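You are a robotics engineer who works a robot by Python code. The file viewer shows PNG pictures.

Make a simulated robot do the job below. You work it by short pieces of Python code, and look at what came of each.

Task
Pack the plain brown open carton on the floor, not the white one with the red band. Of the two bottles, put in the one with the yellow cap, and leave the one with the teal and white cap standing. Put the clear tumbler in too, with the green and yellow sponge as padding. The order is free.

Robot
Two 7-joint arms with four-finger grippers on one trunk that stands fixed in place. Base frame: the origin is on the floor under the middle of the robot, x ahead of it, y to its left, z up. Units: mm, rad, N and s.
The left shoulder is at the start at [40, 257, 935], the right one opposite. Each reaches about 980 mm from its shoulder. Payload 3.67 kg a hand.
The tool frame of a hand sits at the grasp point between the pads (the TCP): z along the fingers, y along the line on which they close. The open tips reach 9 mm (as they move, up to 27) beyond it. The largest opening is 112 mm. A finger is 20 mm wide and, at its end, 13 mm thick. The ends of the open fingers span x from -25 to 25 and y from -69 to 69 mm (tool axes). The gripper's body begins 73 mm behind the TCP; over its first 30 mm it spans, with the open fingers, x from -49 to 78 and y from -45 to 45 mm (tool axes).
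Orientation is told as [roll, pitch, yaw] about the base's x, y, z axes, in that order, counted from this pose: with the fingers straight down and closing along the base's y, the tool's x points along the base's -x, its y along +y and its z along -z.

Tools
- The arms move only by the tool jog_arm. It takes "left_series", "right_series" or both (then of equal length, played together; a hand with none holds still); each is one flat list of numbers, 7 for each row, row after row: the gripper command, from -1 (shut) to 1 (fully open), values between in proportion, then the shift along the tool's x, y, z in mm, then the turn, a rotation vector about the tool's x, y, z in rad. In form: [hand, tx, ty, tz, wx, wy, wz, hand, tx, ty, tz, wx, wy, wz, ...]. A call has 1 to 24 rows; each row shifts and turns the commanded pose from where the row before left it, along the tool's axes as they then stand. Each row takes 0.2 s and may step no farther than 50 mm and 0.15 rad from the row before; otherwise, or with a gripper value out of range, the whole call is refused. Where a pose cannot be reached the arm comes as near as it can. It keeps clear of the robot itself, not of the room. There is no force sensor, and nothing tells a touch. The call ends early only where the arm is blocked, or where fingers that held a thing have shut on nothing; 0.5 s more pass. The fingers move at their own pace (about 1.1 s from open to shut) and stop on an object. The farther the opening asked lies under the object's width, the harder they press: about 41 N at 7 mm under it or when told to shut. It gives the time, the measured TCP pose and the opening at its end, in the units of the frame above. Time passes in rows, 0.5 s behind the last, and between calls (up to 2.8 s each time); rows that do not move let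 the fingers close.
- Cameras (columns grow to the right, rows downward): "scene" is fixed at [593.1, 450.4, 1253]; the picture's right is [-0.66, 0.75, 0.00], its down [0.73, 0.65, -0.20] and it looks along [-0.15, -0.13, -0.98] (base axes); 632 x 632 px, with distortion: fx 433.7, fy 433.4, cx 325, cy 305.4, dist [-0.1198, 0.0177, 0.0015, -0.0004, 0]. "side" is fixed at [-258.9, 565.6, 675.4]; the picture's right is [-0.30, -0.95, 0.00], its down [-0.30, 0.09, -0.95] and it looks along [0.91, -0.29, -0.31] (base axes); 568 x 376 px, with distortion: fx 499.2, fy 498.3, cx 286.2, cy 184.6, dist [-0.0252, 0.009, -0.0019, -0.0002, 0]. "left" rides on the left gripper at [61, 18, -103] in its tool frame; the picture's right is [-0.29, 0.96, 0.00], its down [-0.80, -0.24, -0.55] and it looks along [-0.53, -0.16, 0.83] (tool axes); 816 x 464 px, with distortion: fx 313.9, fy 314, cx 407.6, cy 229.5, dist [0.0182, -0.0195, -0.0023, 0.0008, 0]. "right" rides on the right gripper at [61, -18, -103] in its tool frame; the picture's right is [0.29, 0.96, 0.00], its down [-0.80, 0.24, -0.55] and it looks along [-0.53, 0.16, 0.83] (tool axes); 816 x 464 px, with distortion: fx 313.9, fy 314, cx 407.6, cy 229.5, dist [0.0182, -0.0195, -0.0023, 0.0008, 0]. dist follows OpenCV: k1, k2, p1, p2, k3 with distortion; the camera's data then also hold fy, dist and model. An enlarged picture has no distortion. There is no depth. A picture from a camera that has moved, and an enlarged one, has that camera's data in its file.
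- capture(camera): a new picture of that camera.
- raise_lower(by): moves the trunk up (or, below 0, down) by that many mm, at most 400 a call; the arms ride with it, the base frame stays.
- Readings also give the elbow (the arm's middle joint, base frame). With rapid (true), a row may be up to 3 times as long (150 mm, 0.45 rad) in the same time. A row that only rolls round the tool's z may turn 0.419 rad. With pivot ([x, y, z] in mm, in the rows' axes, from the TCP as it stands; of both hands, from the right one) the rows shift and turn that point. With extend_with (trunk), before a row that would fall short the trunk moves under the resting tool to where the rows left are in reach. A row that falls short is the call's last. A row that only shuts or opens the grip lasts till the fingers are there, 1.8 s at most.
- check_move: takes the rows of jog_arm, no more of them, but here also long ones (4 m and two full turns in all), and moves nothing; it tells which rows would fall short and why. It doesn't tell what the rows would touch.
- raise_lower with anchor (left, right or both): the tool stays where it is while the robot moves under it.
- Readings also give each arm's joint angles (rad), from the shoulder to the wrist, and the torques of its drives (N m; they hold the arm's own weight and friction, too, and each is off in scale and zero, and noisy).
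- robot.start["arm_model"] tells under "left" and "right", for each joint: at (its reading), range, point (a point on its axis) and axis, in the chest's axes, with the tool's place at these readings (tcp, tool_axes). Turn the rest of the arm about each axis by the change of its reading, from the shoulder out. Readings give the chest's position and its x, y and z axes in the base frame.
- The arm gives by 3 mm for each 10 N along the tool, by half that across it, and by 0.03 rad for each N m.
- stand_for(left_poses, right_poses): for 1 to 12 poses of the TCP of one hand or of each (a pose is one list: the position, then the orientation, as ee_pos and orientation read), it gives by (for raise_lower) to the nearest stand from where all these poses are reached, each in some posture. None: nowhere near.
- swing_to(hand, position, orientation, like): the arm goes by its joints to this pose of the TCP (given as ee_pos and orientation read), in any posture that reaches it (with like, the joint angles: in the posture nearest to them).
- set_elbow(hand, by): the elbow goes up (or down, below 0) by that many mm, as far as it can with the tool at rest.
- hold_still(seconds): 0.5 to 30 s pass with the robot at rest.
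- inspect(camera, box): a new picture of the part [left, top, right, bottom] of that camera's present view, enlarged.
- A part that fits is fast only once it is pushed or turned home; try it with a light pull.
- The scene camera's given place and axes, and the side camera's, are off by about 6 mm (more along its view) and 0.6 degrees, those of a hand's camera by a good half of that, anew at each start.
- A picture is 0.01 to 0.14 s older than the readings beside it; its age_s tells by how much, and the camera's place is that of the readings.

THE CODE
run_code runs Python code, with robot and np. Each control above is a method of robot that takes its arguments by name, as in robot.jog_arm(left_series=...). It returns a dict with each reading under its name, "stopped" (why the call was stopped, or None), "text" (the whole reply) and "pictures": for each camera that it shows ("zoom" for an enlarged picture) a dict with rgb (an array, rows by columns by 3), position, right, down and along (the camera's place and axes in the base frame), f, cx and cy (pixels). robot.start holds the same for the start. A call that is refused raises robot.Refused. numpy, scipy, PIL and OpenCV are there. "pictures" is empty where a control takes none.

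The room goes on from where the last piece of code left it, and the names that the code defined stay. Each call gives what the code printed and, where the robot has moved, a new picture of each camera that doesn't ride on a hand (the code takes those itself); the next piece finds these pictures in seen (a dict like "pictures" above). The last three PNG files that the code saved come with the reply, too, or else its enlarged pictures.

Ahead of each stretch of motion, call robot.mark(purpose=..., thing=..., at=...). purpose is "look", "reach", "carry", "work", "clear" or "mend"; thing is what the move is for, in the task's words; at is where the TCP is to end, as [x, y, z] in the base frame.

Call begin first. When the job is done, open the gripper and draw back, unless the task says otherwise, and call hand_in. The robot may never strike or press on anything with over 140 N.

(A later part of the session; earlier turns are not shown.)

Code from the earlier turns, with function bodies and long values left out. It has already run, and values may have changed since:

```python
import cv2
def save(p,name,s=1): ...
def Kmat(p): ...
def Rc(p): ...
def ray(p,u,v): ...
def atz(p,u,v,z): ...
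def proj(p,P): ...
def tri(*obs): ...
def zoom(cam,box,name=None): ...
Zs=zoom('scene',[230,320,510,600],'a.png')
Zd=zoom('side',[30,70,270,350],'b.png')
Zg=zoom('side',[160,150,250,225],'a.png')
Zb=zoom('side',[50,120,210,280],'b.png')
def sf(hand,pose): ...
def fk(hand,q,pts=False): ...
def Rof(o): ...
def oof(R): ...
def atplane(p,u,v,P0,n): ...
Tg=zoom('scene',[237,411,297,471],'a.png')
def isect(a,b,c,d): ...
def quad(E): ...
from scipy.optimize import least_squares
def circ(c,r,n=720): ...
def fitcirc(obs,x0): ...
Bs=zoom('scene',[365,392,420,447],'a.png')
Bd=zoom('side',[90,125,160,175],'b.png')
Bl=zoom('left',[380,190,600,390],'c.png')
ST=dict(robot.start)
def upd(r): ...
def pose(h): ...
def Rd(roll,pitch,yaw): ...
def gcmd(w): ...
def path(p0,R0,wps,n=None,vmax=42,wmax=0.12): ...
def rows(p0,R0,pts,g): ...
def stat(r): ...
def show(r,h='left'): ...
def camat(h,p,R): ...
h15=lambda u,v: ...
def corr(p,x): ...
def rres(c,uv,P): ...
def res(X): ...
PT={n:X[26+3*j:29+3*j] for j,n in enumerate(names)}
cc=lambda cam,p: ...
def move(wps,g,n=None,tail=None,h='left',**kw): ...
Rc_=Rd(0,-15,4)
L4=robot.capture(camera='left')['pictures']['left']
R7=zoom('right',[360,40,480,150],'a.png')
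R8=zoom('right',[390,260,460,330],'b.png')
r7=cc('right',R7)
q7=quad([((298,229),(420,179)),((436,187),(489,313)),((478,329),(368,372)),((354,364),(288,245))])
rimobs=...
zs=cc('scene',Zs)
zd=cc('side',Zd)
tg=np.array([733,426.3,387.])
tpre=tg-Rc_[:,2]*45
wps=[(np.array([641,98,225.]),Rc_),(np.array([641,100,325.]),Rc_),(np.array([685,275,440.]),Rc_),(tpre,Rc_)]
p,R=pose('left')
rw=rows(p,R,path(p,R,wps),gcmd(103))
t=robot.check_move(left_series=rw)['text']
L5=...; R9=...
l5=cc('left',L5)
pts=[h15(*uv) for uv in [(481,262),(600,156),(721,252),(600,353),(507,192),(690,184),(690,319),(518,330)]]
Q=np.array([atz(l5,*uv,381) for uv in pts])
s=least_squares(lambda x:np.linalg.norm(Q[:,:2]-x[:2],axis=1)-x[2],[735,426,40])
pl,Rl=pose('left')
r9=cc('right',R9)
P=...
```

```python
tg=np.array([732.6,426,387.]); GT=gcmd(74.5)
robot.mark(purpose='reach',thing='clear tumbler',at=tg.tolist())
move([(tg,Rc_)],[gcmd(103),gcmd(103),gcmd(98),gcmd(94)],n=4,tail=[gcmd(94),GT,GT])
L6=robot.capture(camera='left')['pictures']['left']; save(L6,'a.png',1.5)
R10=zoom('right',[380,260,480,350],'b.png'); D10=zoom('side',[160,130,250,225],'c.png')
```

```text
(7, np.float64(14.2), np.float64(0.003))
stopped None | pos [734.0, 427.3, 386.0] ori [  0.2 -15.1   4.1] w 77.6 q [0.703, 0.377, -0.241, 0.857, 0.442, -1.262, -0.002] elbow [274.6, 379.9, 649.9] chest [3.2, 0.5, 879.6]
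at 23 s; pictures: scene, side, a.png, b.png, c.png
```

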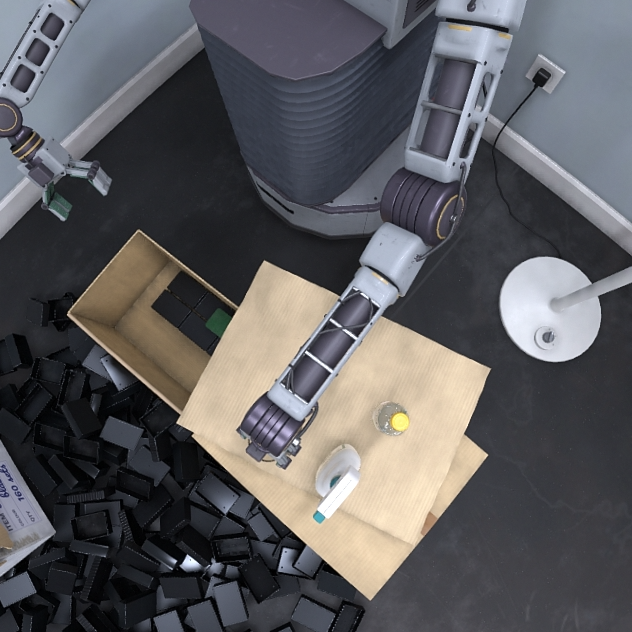

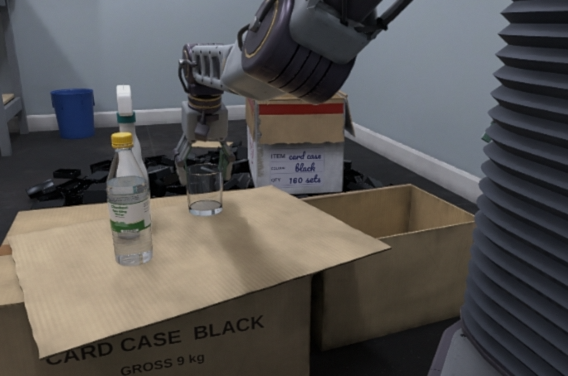

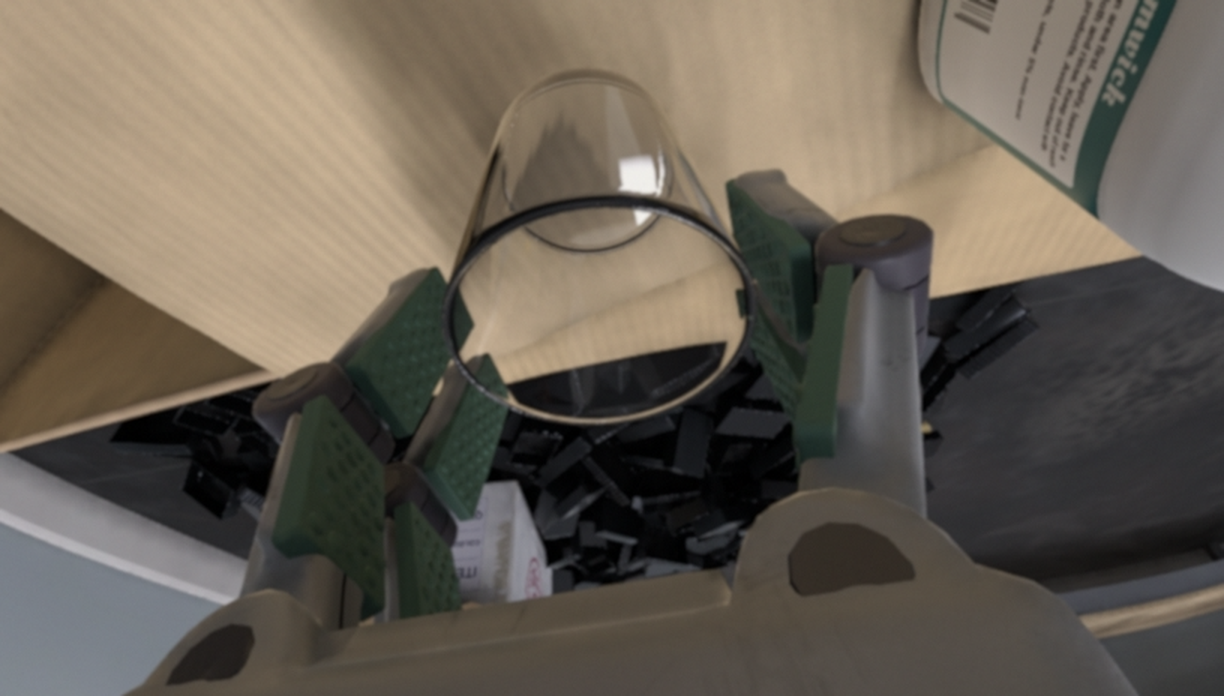

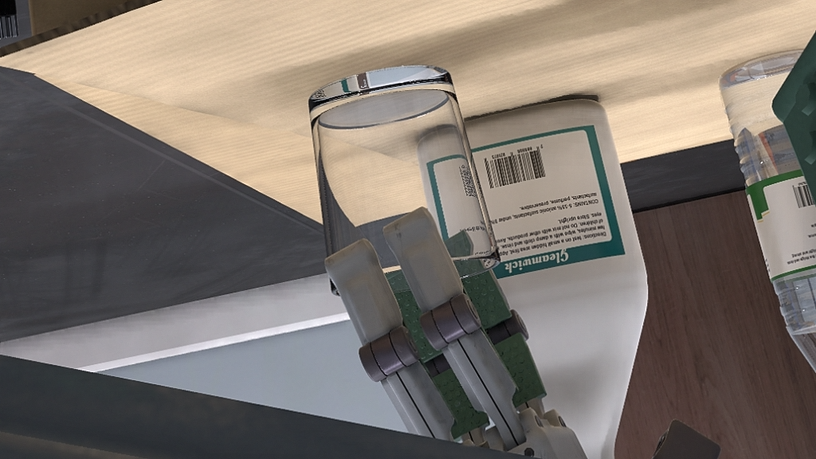

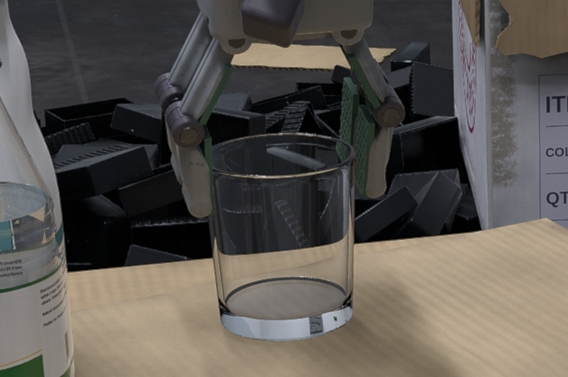

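```python
robot.mark(purpose='carry',thing='clear tumbler',at=[640,114,164])
move([([731,420,420],Rc_),([690,280,430],Rc_),([644,116,410],Rc_),([640,106,285],Rc_)],GT,vmax=34)
L7=robot.capture(camera='left')['pictures']['left']; save(L7,'a.png',1.5)
R11=zoom('right',[340,70,520,260],'b.png')
```

```text
(18, np.float64(37.4), np.float64(0.003))
stopped None | pos [640.1, 104.6, 284.9] ori [ -0.2 -15.1   3.7] w 77.6 q [0.45, 0.056, -0.524, 1.087, 0.136, -1.229, 0.525] elbow [218.1, 259.1, 575.1] chest [4.4, -0.2, 879.9]
at 27 s; pictures: scene, side, a.png, b.png
```

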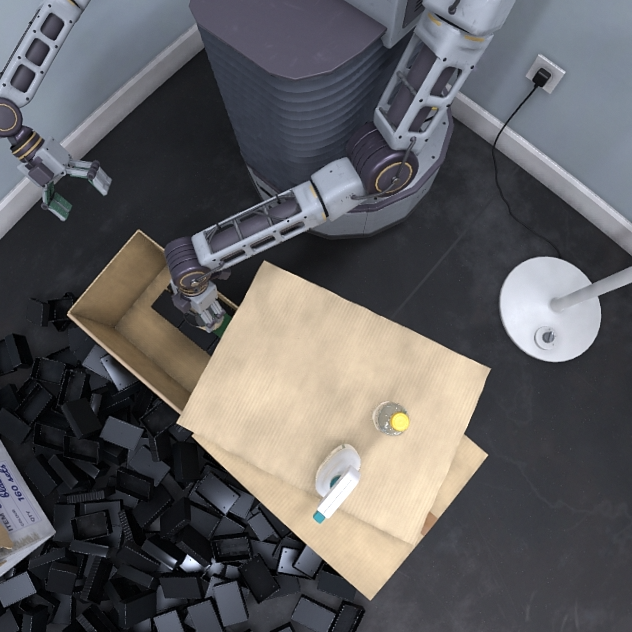

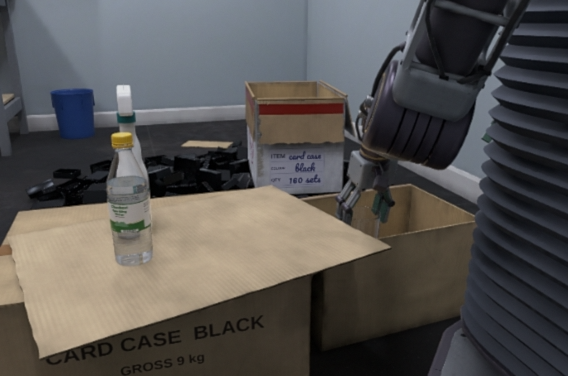

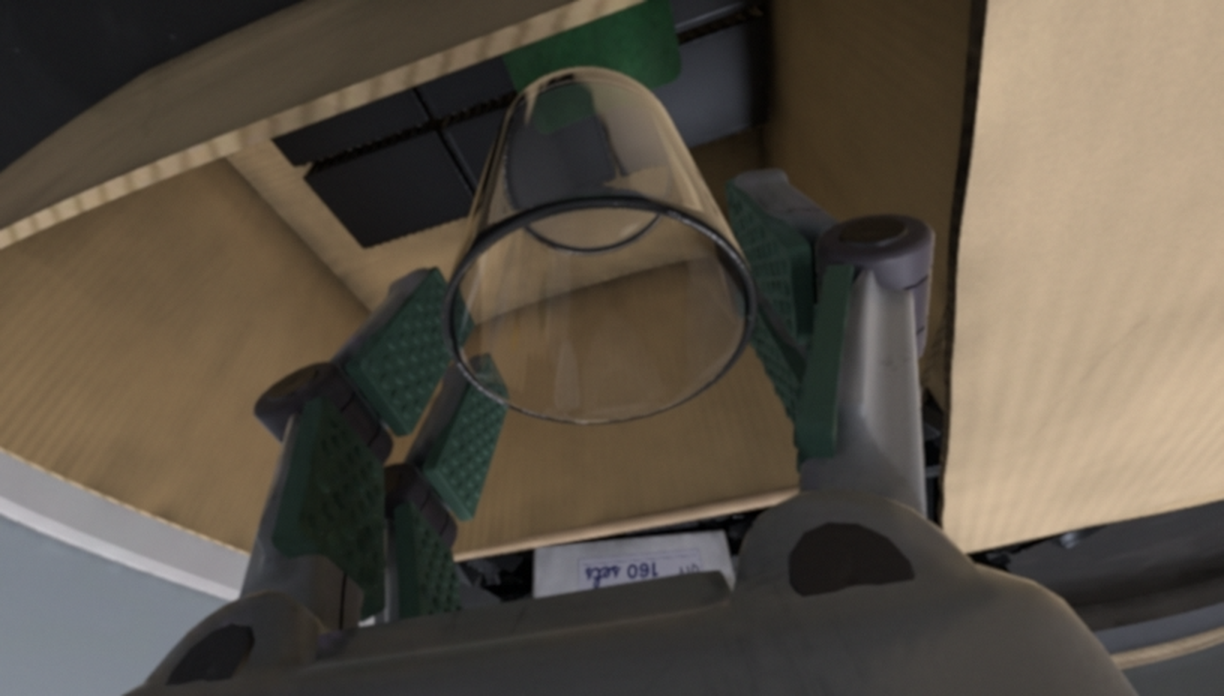

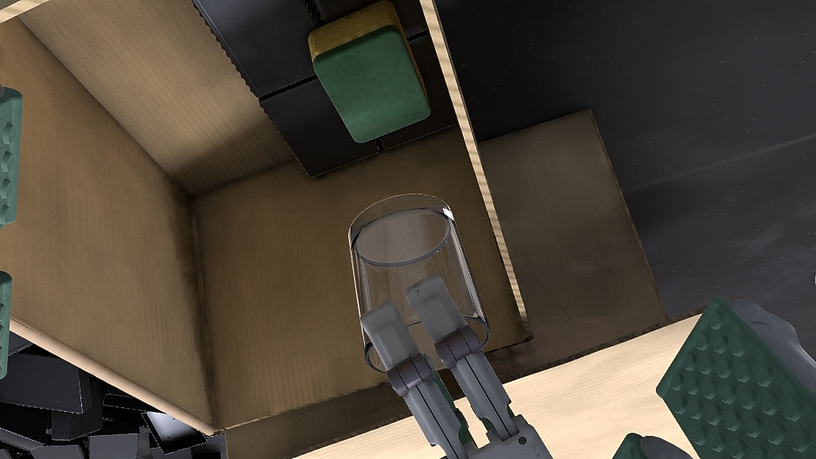

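```python
l7=cc('left',L7)
print('rim',[atz(l7,*h15(*uv),245).round(1) for uv in [(272,139),(505,55),(645,2)]],'sponge',[atz(l7,*h15(*uv),65).round(1) for uv in [(505,57),(679,60),(660,85)]])
wps=[(np.array([640.5,110,215.]),Rc_),(np.array([640,114,163.5]),Rc_)]
p,R=pose('left')
pts=path(p,R,wps,n=10)
pts=pts[:-1]+[((pts[-2][0]*0.35+pts[-1][0]*0.65),Rc_),pts[-1]]
rw=rows(p,R,pts,GT); t=robot.check_move(left_series=rw)['text'];print(t,stat(rw))
if 'every row' in t:
    robot.mark(purpose='carry',thing='clear tumbler',at=[640,114,163.5])
    r=upd(robot.jog_arm(left_series=rw)); show(r); print(ST['left_joint torques'])
    R12=zoom('right',[350,50,530,240],'b.png'); R13=zoom('right',[385,65,465,150],'a.png')
```

```text
rim [array([588.2,  38.6, 245. ]), array([584.1,  99.7, 245. ]), array([581.5, 131.6, 245. ])] sponge [array([631.3,  65.9,  65. ]), array([655.4, 161.1,  65. ]), array([665.9, 148.7,  65. ])]
every row is in reach (11, np.float64(15.2), np.float64(0.001))
stopped None | pos [639.9, 114.9, 164.3] ori [ -0.2 -14.9   4.3] w 77.6 q [0.639, -0.094, -0.515, 0.394, 0.129, -0.778, 0.492] elbow [267.9, 206.6, 618.8] chest [4.5, -0.3, 879.9]
[25.03, -4.25, 0.73, 9.84, -0.18, 0.45, -0.03]
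at 30 s; pictures: scene, side, b.png, a.png
```

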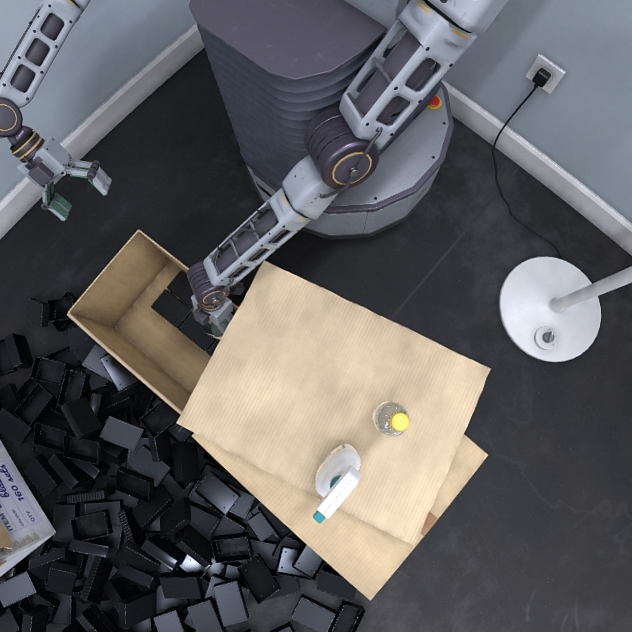

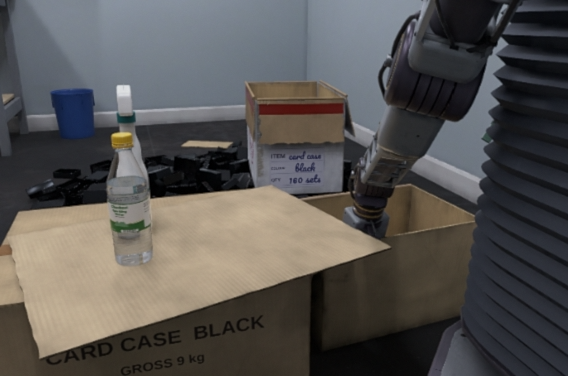

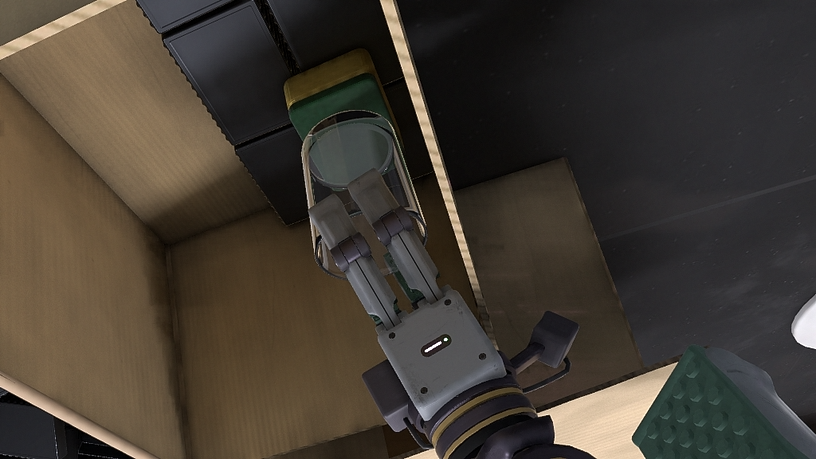

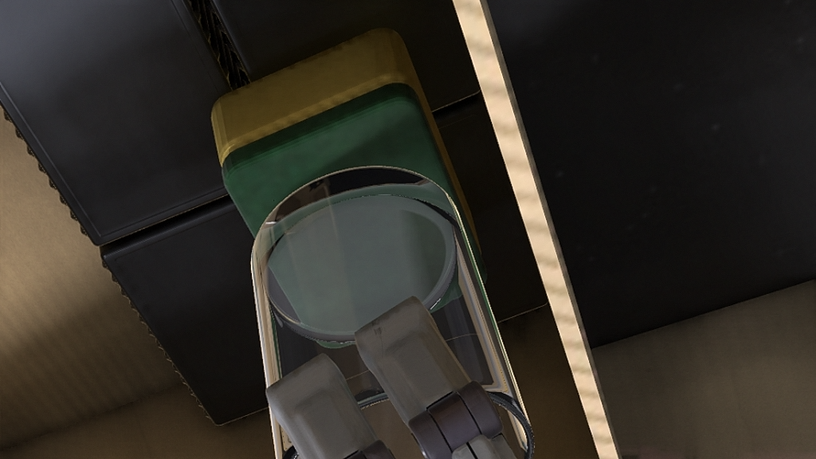

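```python
r13=cc('right',R13)
bp=[(262,228),(290,194),(330,173),(375,166),(420,175),(450,196)]
for z in (65,70,75,80):
    Q=np.array([atz(r13,*uv,z) for uv in bp]); s=least_squares(lambda x:np.linalg.norm(Q[:,:2]-x[:2],axis=1)-35,[640,114]); print(z,s.x,s.fun.round(1))
im=np.array(R13['rgb']).copy()
def draw(im,c,P,col):
    cv2.polylines(im,[proj(c,P).round().astype(np.int32)],False,col,1,cv2.LINE_AA)
pl,Rl=pose('left')
draw(im,r13,circ([pl[0],pl[1],pl[2]-98.5],35),(255,0,0)); draw(im,r13,circ([pl[0],pl[1],pl[2]-5],40),(255,0,0))
P4=np.array([atz(r7,*b,65) for b in q7]); draw(im,r13,np.r_[P4,P4[:1]],(0,255,255)); draw(im,r13,P4[:2]-[0,0,32],(0,255,255))
save(im,'a.png',1.5)
r12=cc('right',R12)
for nm,uv,y in [('screw1',(447,302),-45),('screw2',(392,335),-45),('screw3',(424,390),-45),('screw4',(482,356),-45)]:
    P=atplane(r12,*uv,pl+Rl[:,1]*y,Rl[:,1]); print(nm,(Rl.T@(P-pl)).round(1),P.round(1))
```

```text
65 [639.254 120.225] [-0.2  0.3  0.2 -0.2 -0.4  0.4]
70 [638.985 115.313] [-0.3  0.3  0.3 -0.1 -0.4  0.2]
75 [638.716 110.4  ] [-0.5  0.3  0.3 -0.  -0.4  0. ]
80 [638.446 105.485] [-0.7  0.3  0.4  0.  -0.4 -0.2]
screw1 [ 19.8 -45.  -92.1] [600.5  67.1 248.4]
screw2 [-17.4 -45.  -92.2] [636.4  69.8 258. ]
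screw3 [ -17.5  -45.  -133.8] [625.8  69.1 298.3]
screw4 [  19.9  -45.  -133.8] [589.7  66.4 288.6]
at 30 s; pictures: a.png
```

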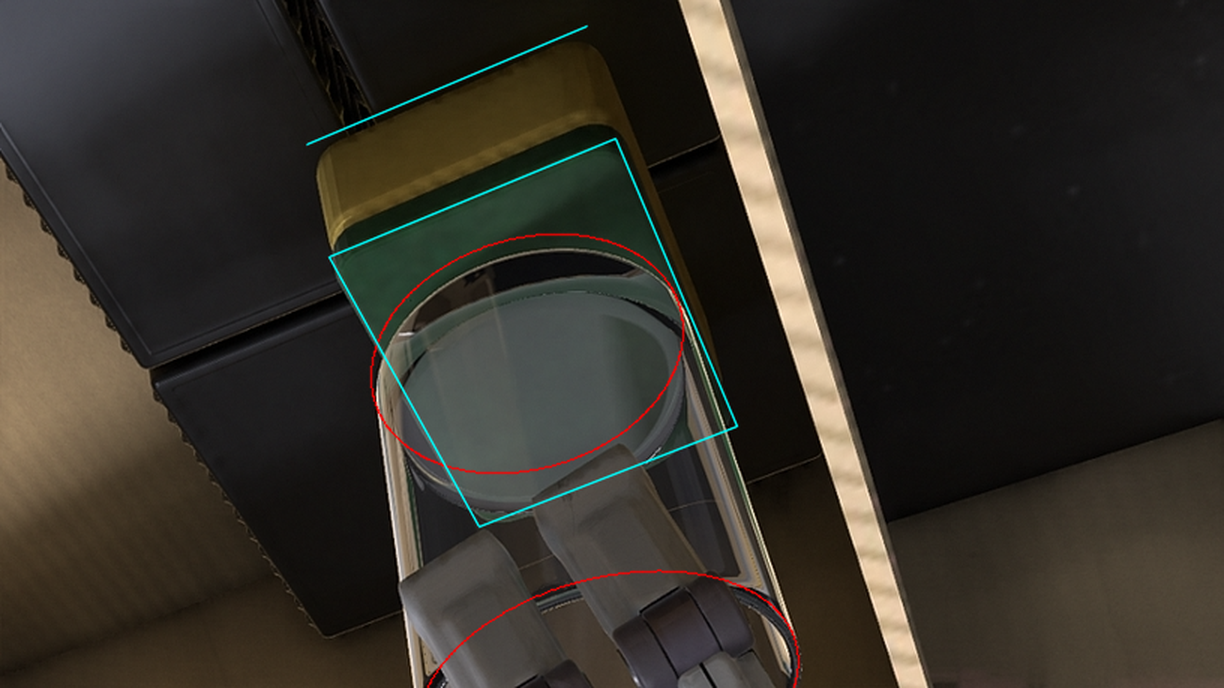

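```python
robot.mark(purpose='clear',thing='clear tumbler',at=[640,115,163])
d=Rl.T@np.array([0,0,-1.5])
r=upd(robot.jog_arm(left_series=[GT,*map(float,d),0,0,0, gcmd(93),0,0,0,0,0,0])); show(r)
R14=zoom('right',[385,65,465,170],'a.png')
print('cap',tri((cc('scene',Bs),403,340),(cc('side',Bd),260,72)))
bd=cc('side',Bd); cp=PT['cap']
for nm,uv in [('cap l',(182,105)),('cap r',(342,100)),('cap bottom l',(185,138)),('ring l',(188,165)),('flange l',(186,172)),('flange r',(351,160)),('neck l',(207,200)),('neck r',(336,192))]:
    print(nm,atplane(bd,*uv,cp,[1,0,0]).round(1))
zb=cc('side',Zb)
for nm,uv in [('body l',(229,155)),('body r',(329,150)),('base l',(251,327)),('base r',(338,320))]:
    print(nm,atplane(zb,*uv,cp,[1,0,0]).round(1))
print(atz(zb,295,343,287.5))
```

```text
stopped None | pos [640.6, 114.5, 164.6] ori [ -0.2 -14.8   4.3] w 93.4 q [0.668, -0.11, -0.513, 0.332, 0.133, -0.75, 0.487] elbow [277.8, 204.1, 623.7] chest [4.3, -0.3, 879.9]
cap (array([542.3, 579.2, 504.9]), [0.3, 0.3])
cap l [542.3 595.7 499. ]
cap r [542.3 563.8 497.8]
cap bottom l [542.3 595.8 492. ]
ring l [542.3 595.8 486.2]
flange l [542.3 596.4 484.7]
flange r [542.3 563.1 484.8]
neck l [542.3 592.8 478.4]
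neck r [542.3 566.8 478.1]
body l [542.3 611.5 422.7]
body r [542.3 545.5 419.7]
base l [542.3 610.5 292.1]
base r [542.3 550.  288.5]
[516.437 581.151 287.5  ]
at 32 s; pictures: scene, side, a.png
```

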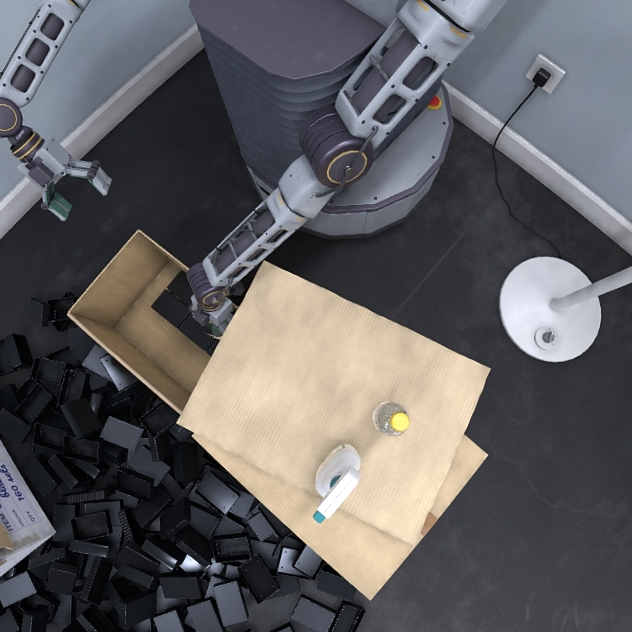

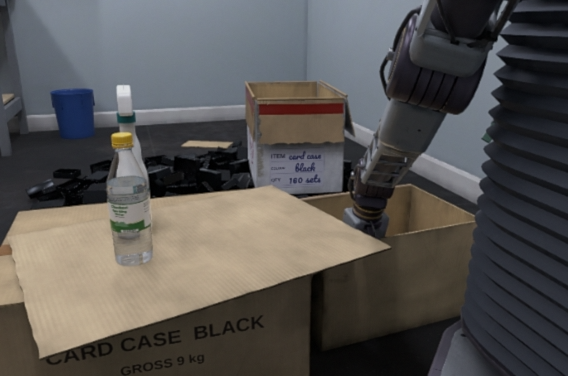

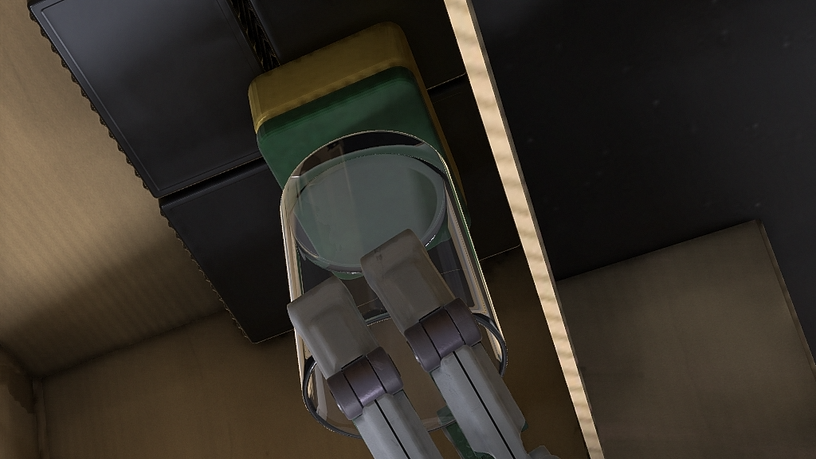

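```python
l4=cc('left',L4); print('rim z',[atplane(l4,*h15(*uv),[578.5,110,245],[np.cos(.07),np.sin(.07),0]).round(1) for uv in [(1220,553),(900,614),(600,657)]])
Rb=Rd(0,-7,4); bg=np.array([541.5,579.3,502.]); bpre=bg-Rb[:,2]*52
p,R=pose('left')
wps=[(p+[1,0,36],Rc_),(np.array([640,103,245.]),Rc_),(np.array([632,106,335.]),Rd(0,-14,4)),(np.array([550,420,548.]),Rd(0,-8,4)),(bpre,Rb)]
pts=path(p,R,wps); g=[gcmd(93 if q[0][2]<225 else 60) for q in pts]
rw=rows(p,R,pts,g); t=robot.check_move(left_series=rw)['text'];print(t,stat(rw)); print(np.array([q[0] for q in pts]).round())
if 'every row' in t:
    robot.mark(purpose='reach',thing='bottle with the yellow cap',at=bg.tolist())
    r=upd(robot.jog_arm(left_series=rw)); show(r)
    L8=robot.capture(camera='left')['pictures']['left']; save(L8,'a.png',1.5)
    R15=zoom('right',[350,20,500,190],'b.png')
```

```text
rim z [array([576.2, 142.3, 244.1]), array([577. , 131.3, 244.1]), array([577.8, 119.8, 244.1])]
every row is in reach (21, np.float64(45.4), np.float64(0.01))
[[641. 114. 177.]
 [642. 114. 202.]
 [640. 104. 239.]
 [638. 103. 278.]
 [634. 105. 317.]
 [630. 108. 348.]
 [624. 119. 377.]
 [616. 139. 405.]
 [607. 166. 433.]
 [598. 198. 459.]
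 [588. 234. 483.]
 [578. 273. 504.]
 [569. 313. 522.]
 [561. 353. 535.]
 [554. 392. 545.]
 [549. 427. 548.]
 [545. 463. 550.]
 [541. 501. 552.]
 [538. 539. 553.]
 [536. 566. 554.]
 [535. 579. 554.]]
stopped None | pos [532.9, 577.9, 553.5] ori [ 0.2 -7.1  3.7] w 60.6 q [0.213, 0.899, 0.098, 1.597, 0.883, -1.749, 0.019] elbow [116.1, 531.8, 675.9] chest [3.9, 0.6, 879.5]
at 37 s; pictures: scene, side, a.png, b.png
```

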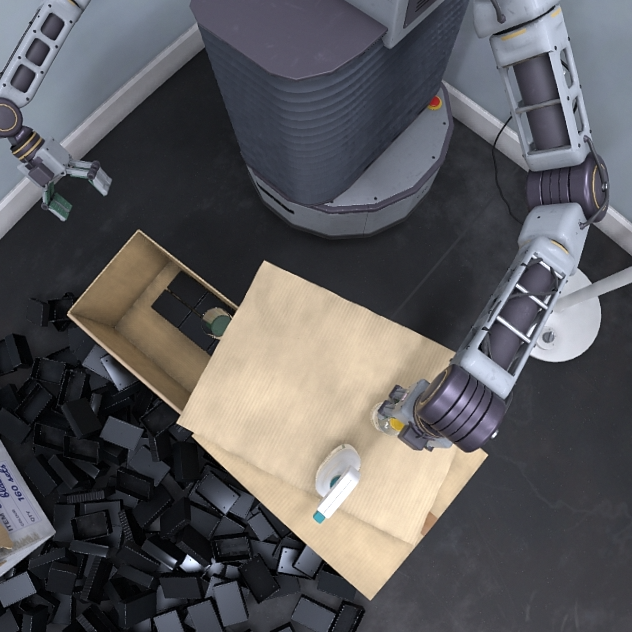

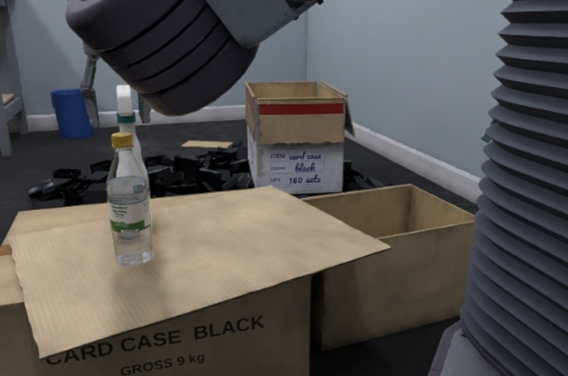

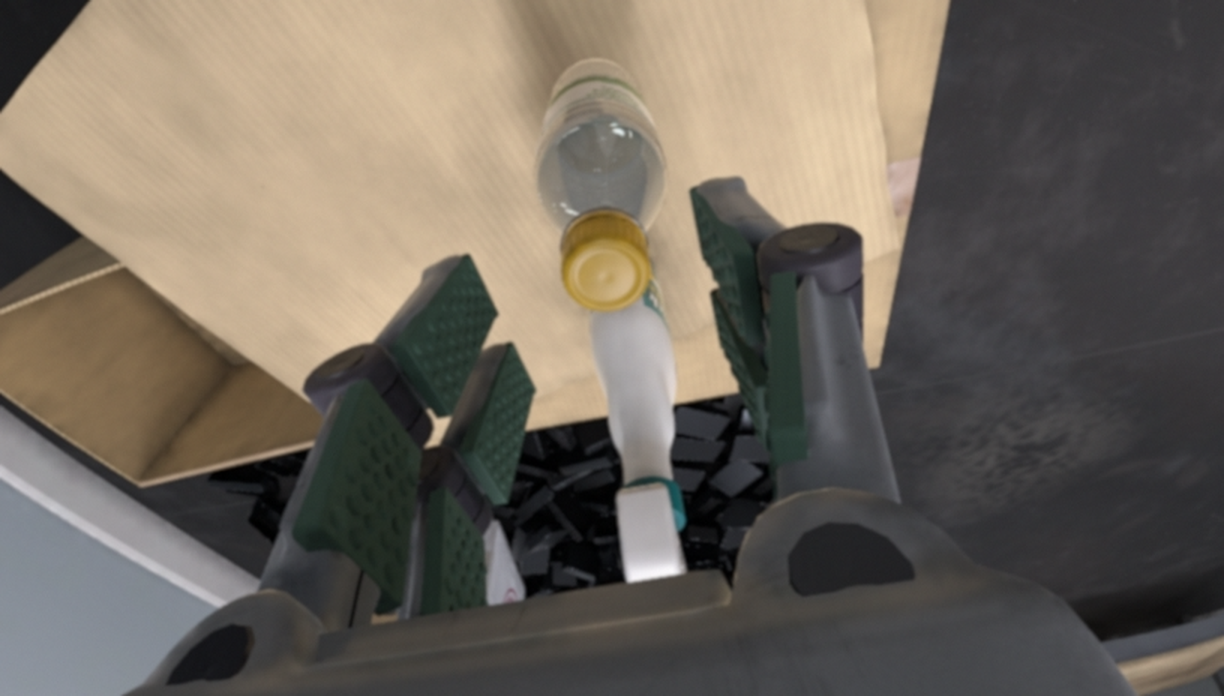

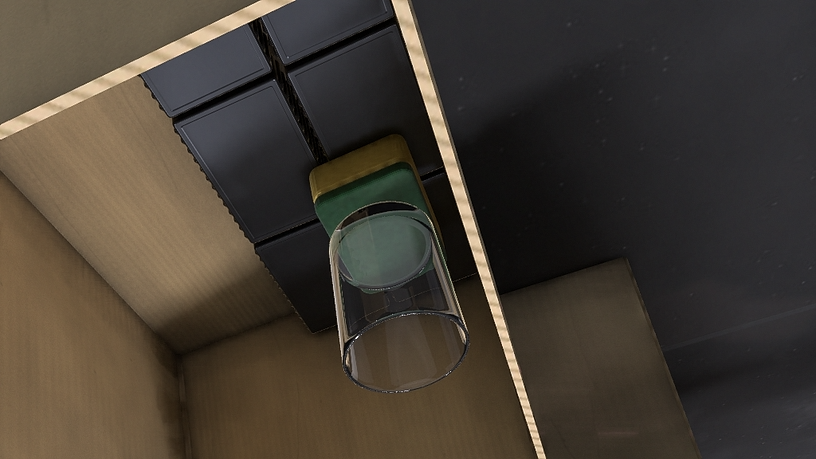

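```python
l8=cc('left',L8)
cp2,e=tri((l8,*h15(605.5,274)),(bd,260,72)); c3=atz(l8,*h15(605.5,274),505); print(cp2,e,c3)
if np.linalg.norm(c3-cp)<5:
    bg=np.array([c3[0]-0.8,c3[1],502.]); GB=gcmd(22)
    robot.mark(purpose='reach',thing='bottle with the yellow cap',at=bg.tolist())
    move([(bg,Rb)],[gcmd(60),gcmd(60),gcmd(54),gcmd(48)],n=4,tail=[gcmd(48),GB,GB])
    L9=robot.capture(camera='left')['pictures']['left']; save(L9,'a.png',1.5)
    D11=zoom('side',[70,95,190,190],'b.png')
```

```text
[541.1 579.  505.3] [0.6, 0.6] [541.327 578.394 505.   ]
(7, np.float64(17.4), np.float64(0.002))
stopped None | pos [540.4, 577.6, 500.8] ori [ 0.1 -6.8  4.1] w 30.0 q [0.206, 0.857, 0.049, 1.518, 0.841, -1.656, 0.0] elbow [116.9, 522.2, 664.8] chest [4.0, 0.6, 879.5]
at 39 s; pictures: scene, side, a.png, b.png
```

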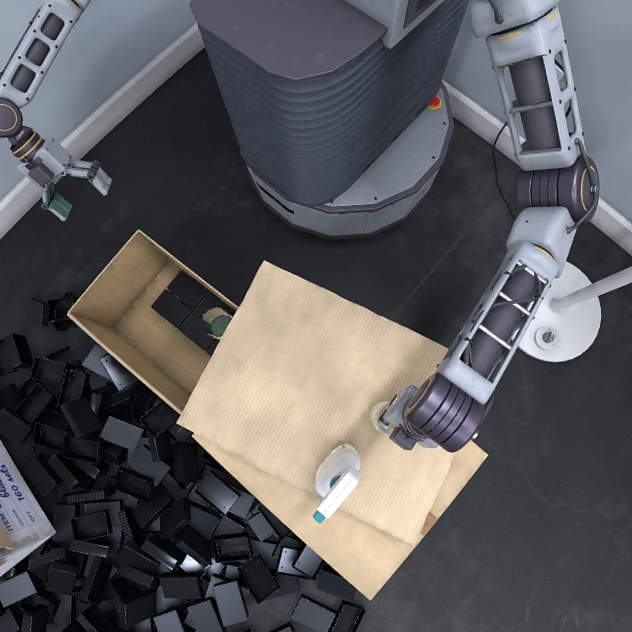

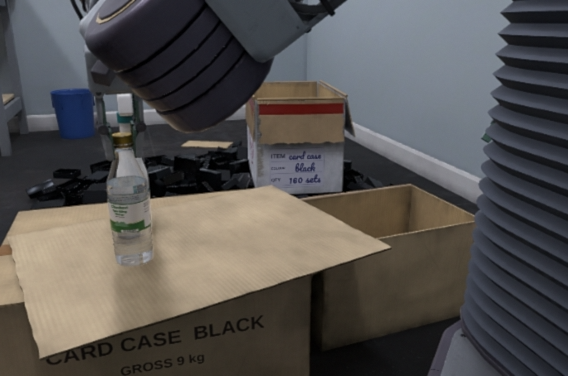

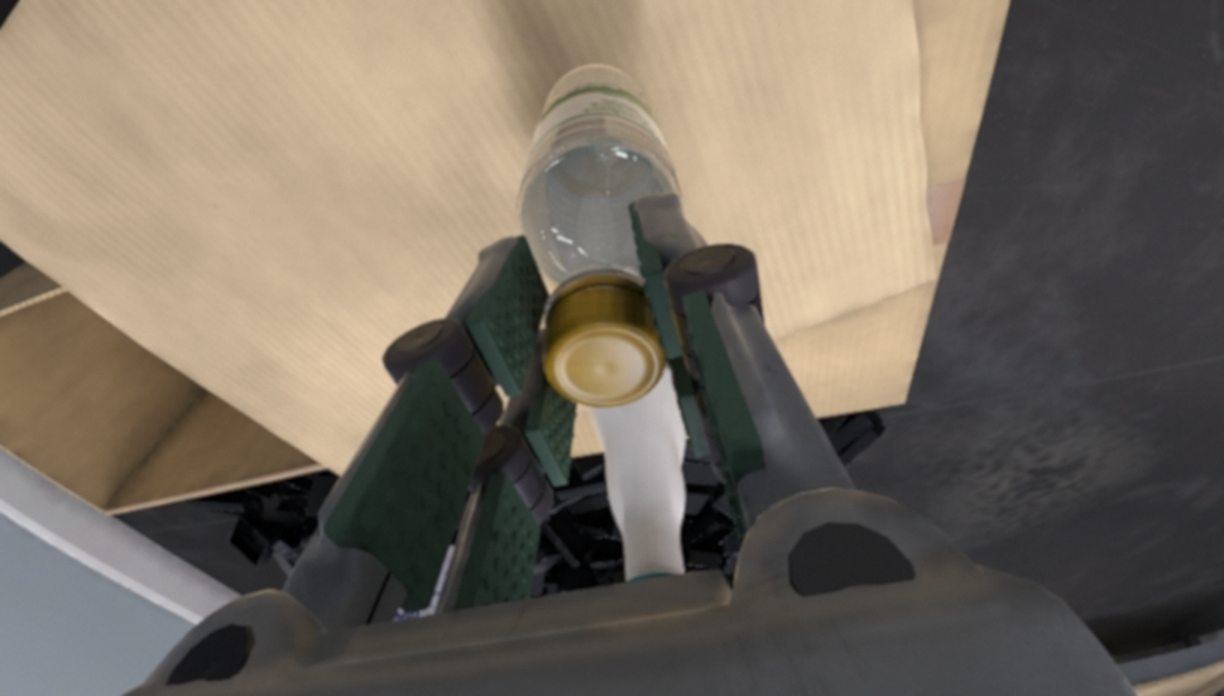

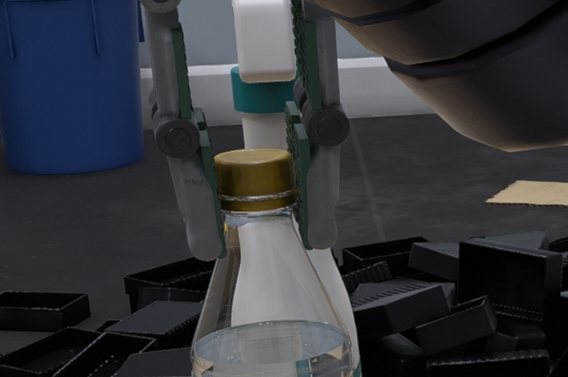

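```python
wps=[(np.array([540,572,535.]),Rb),(np.array([575,330,545.]),Rb),(np.array([635,32,520.]),Rb),(np.array([637,20,400.]),Rb)]
p,R=pose('left'); pts=path(p,R,wps,vmax=38); rw=rows(p,R,pts,GB); print(stat(rw))
t=robot.check_move(left_series=rw)['text'];print(t)
print(robot.check_move(left_series=rows(p,R,wps+[(np.array([635,26,245.]),Rb)],GB))['text'])
if 'every row' in t:
    robot.mark(purpose='carry',thing='bottle with the yellow cap',at=[635,26,246])
    r=upd(robot.jog_arm(left_series=rw)); show(r); print(ST['left_joint torques'])
    L10=robot.capture(camera='left')['pictures']['left']; save(L10,'a.png',1.5)
    R16=zoom('right',[330,20,560,320],'b.png'); D16=zoom('side',[330,120,470,250],'c.png')
```

```text
(23, np.float64(42.7), np.float64(0.003))
every row is in reach
every row is in reach
stopped None | pos [638.6, 23.1, 400.1] ori [-0.1 -7.1  4.2] w 30.0 q [0.658, 0.026, -0.705, 1.154, 0.346, -1.562, 0.693] elbow [273.4, 240.5, 615.8] chest [4.7, -0.3, 880.9]
[27.45, -5.75, 4.47, 12.69, -0.25, 0.12, -0.02]
at 45 s; pictures: scene, side, a.png, b.png, c.png
```

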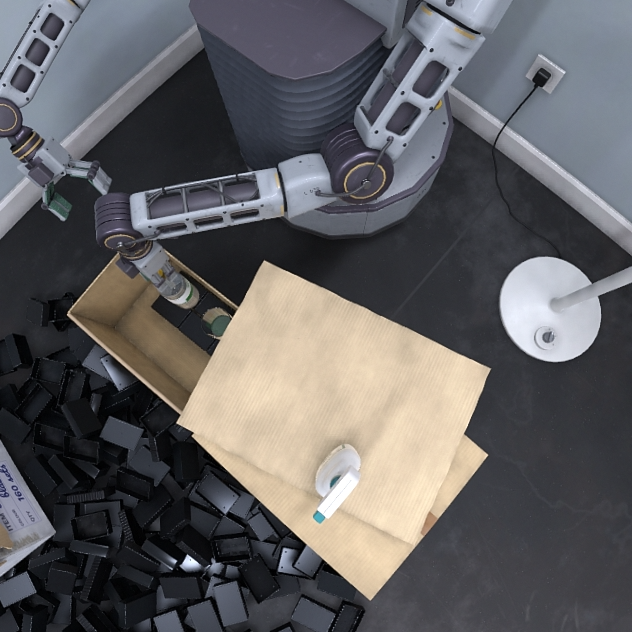

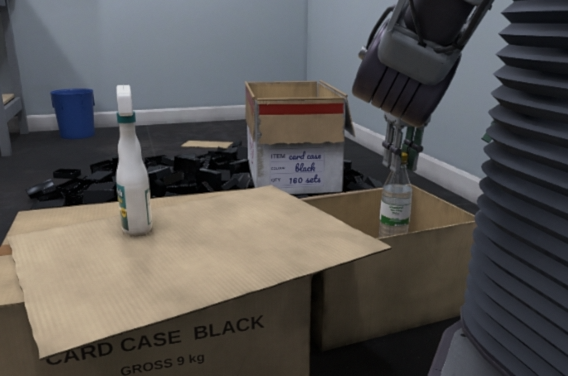

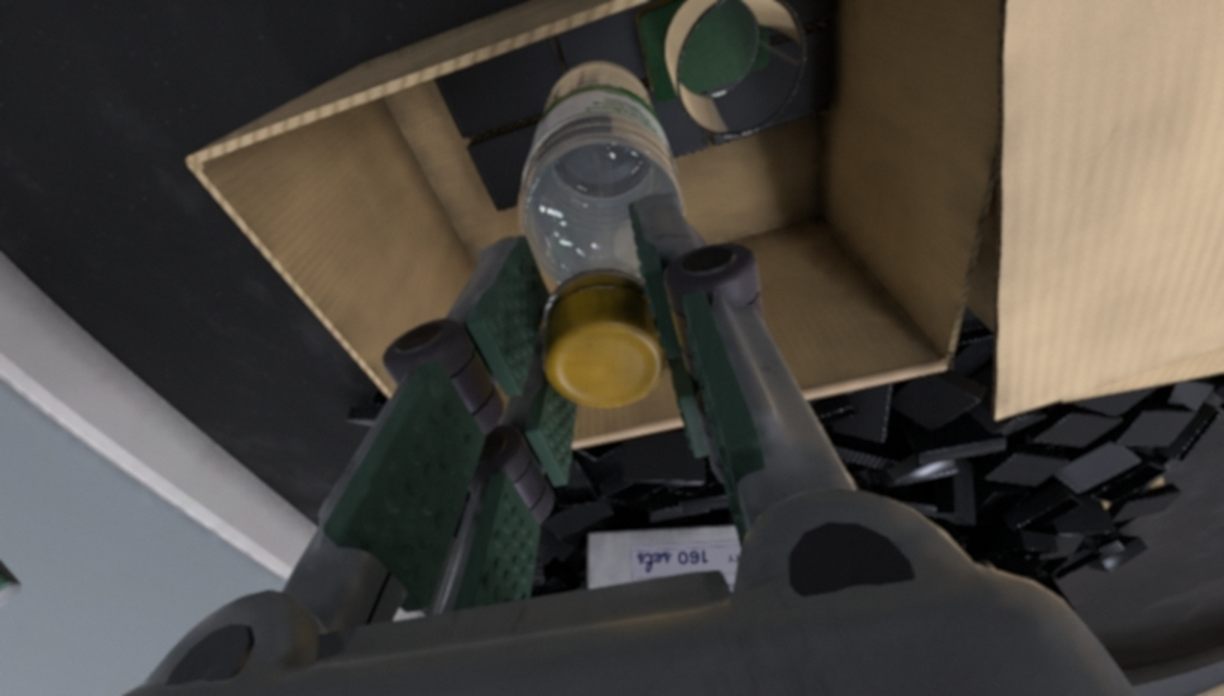

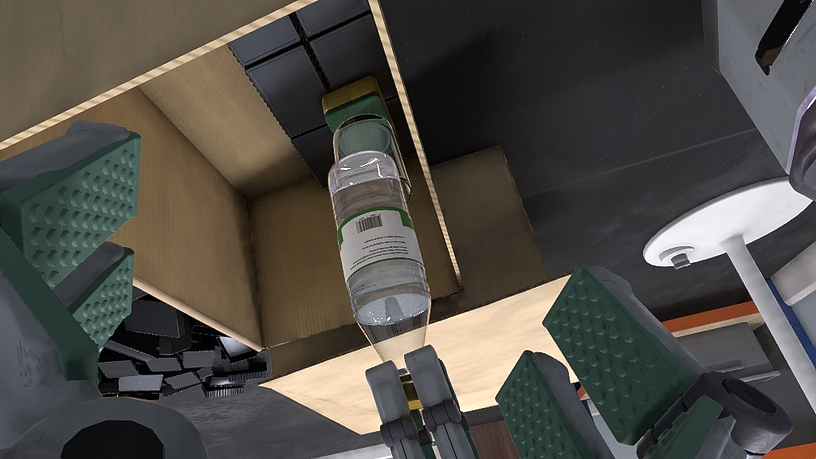

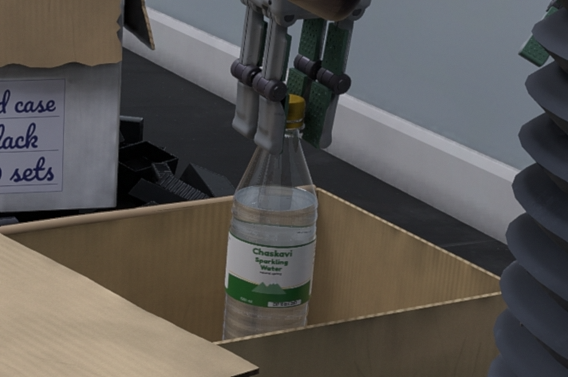

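```python
l10=cc('left',L10)
te=atz(l10,*h15(665,52),158.5); se=atz(l10,*h15(645,55),65); print('tumbler edge',te,'sponge end',se)
if min(te[1],se[1])>63:
    p,R=pose('left'); end=np.array([634,26,245.5])
    pts=path(p,R,[(end,Rb)],n=9); pts=pts[:-1]+[((pts[-2][0]*0.35+pts[-1][0]*0.65),Rb),pts[-1]]
    rw=rows(p,R,pts,GB); t=robot.check_move(left_series=rw)['text'];print(t,stat(rw))
    if 'every row' in t:
        robot.mark(purpose='carry',thing='bottle with the yellow cap',at=end.tolist())
        r=upd(robot.jog_arm(left_series=rw)); show(r); print(ST['left_joint torques'])
        L11=robot.capture(camera='left')['pictures']['left']; save(L11,'a.png',1.5)
        R17=zoom('right',[360,20,500,200],'b.png'); S17=zoom('scene',[150,255,250,355],'c.png')
```

```text
tumbler edge [620.548  71.053 158.5  ] sponge end [635.228  64.52   65.   ]
every row is in reach (10, np.float64(22.1), np.float64(0.001))
stopped None | pos [633.9, 24.3, 246.7] ori [-0.1 -7.1  4.2] w 30.0 q [0.686, -0.112, -0.721, 0.616, 0.305, -1.134, 0.62] elbow [278.6, 197.4, 628.2] chest [4.6, -0.5, 880.9]
[26.98, -5.59, 2.8, 11.15, -0.18, 0.09, -0.05]
at 50 s; pictures: scene, side, a.png, b.png, c.png
```

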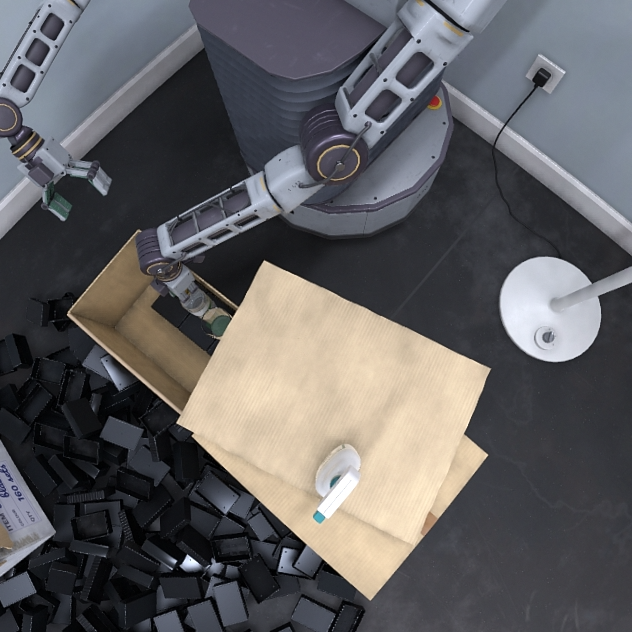

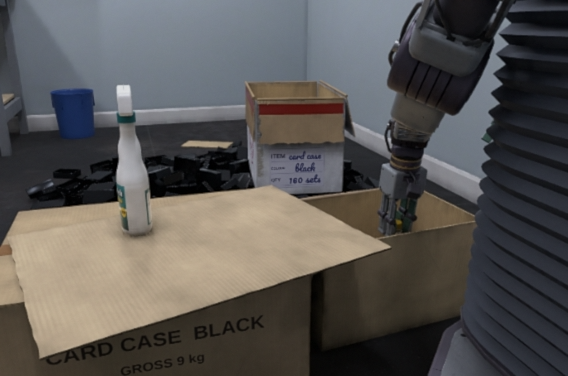

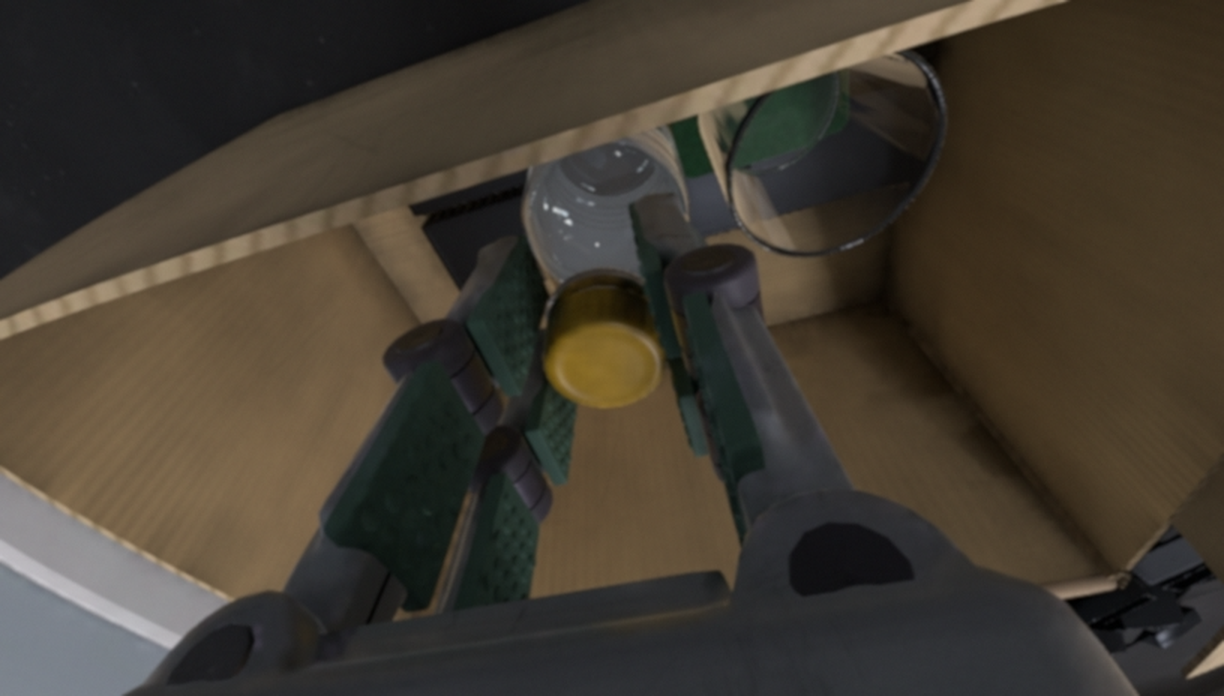

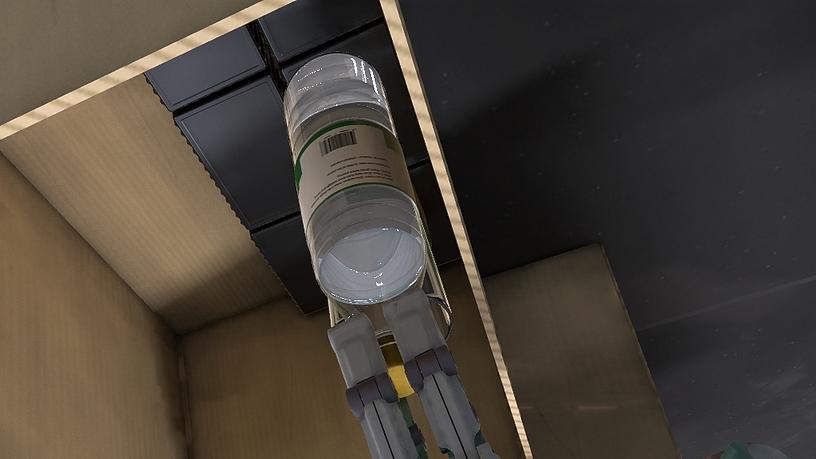

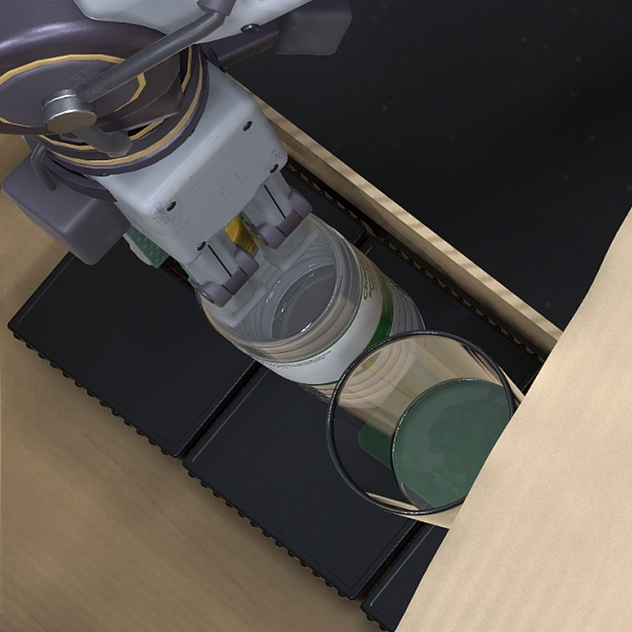

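```python
p,R=pose('left')
d=R.T@np.array([0,0.8,-2.5])
robot.mark(purpose='clear',thing='bottle with the yellow cap',at=[634,25,244])
r=upd(robot.jog_arm(left_series=[GB,*map(float,d),0,0,0, GB,0,0,0,0,0,0, gcmd(62),0,0,0,0,0,0])); show(r)
L12=robot.capture(camera='left')['pictures']['left']; save(L12,'a.png',1.5)
def capc(p):
    hsv=cv2.cvtColor(np.array(p['rgb']).astype(np.uint8),cv2.COLOR_RGB2HSV)
    m=((hsv[...,0]>15)&(hsv[...,0]<32)&(hsv[...,1]>175)&(hsv[...,2]>60)); m[:150]=0;m[320:]=0;m[:,:330]=0;m[:,480:]=0
    v,u=np.nonzero(m); return np.array([u.mean(),v.mean()]),len(u)
a,b=capc(L11),capc(L12); print(a,b)
if np.linalg.norm(a[0]-b[0])<12:
    p,R=pose('left'); end=np.array([570,50,440.])
    pts=path(p,R,[(p+[0,0,70],Rb),(end,Rb)])
    robot.mark(purpose='clear',thing='bottle with the yellow cap',at=end.tolist())
    r=upd(robot.jog_arm(left_series=rows(p,R,pts,[gcmd(62)]*2+[1]*(len(pts)-2)))); show(r)
    R18=zoom('right',[330,10,520,230],'b.png'); L13=robot.capture(camera='left')['pictures']['left']; save(L13,'c.png',1.5)
```

```text
stopped None | pos [635.0, 26.8, 244.6] ori [ 0.2 -7.4  4.1] w 61.5 q [0.691, -0.119, -0.723, 0.592, 0.302, -1.121, 0.62] elbow [280.8, 194.8, 632.0] chest [4.4, -0.5, 880.9]
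(array([388.416, 237.323]), 1179) (array([403.491, 226.876]), 1946)
at 52 s; pictures: scene, side, a.png
```

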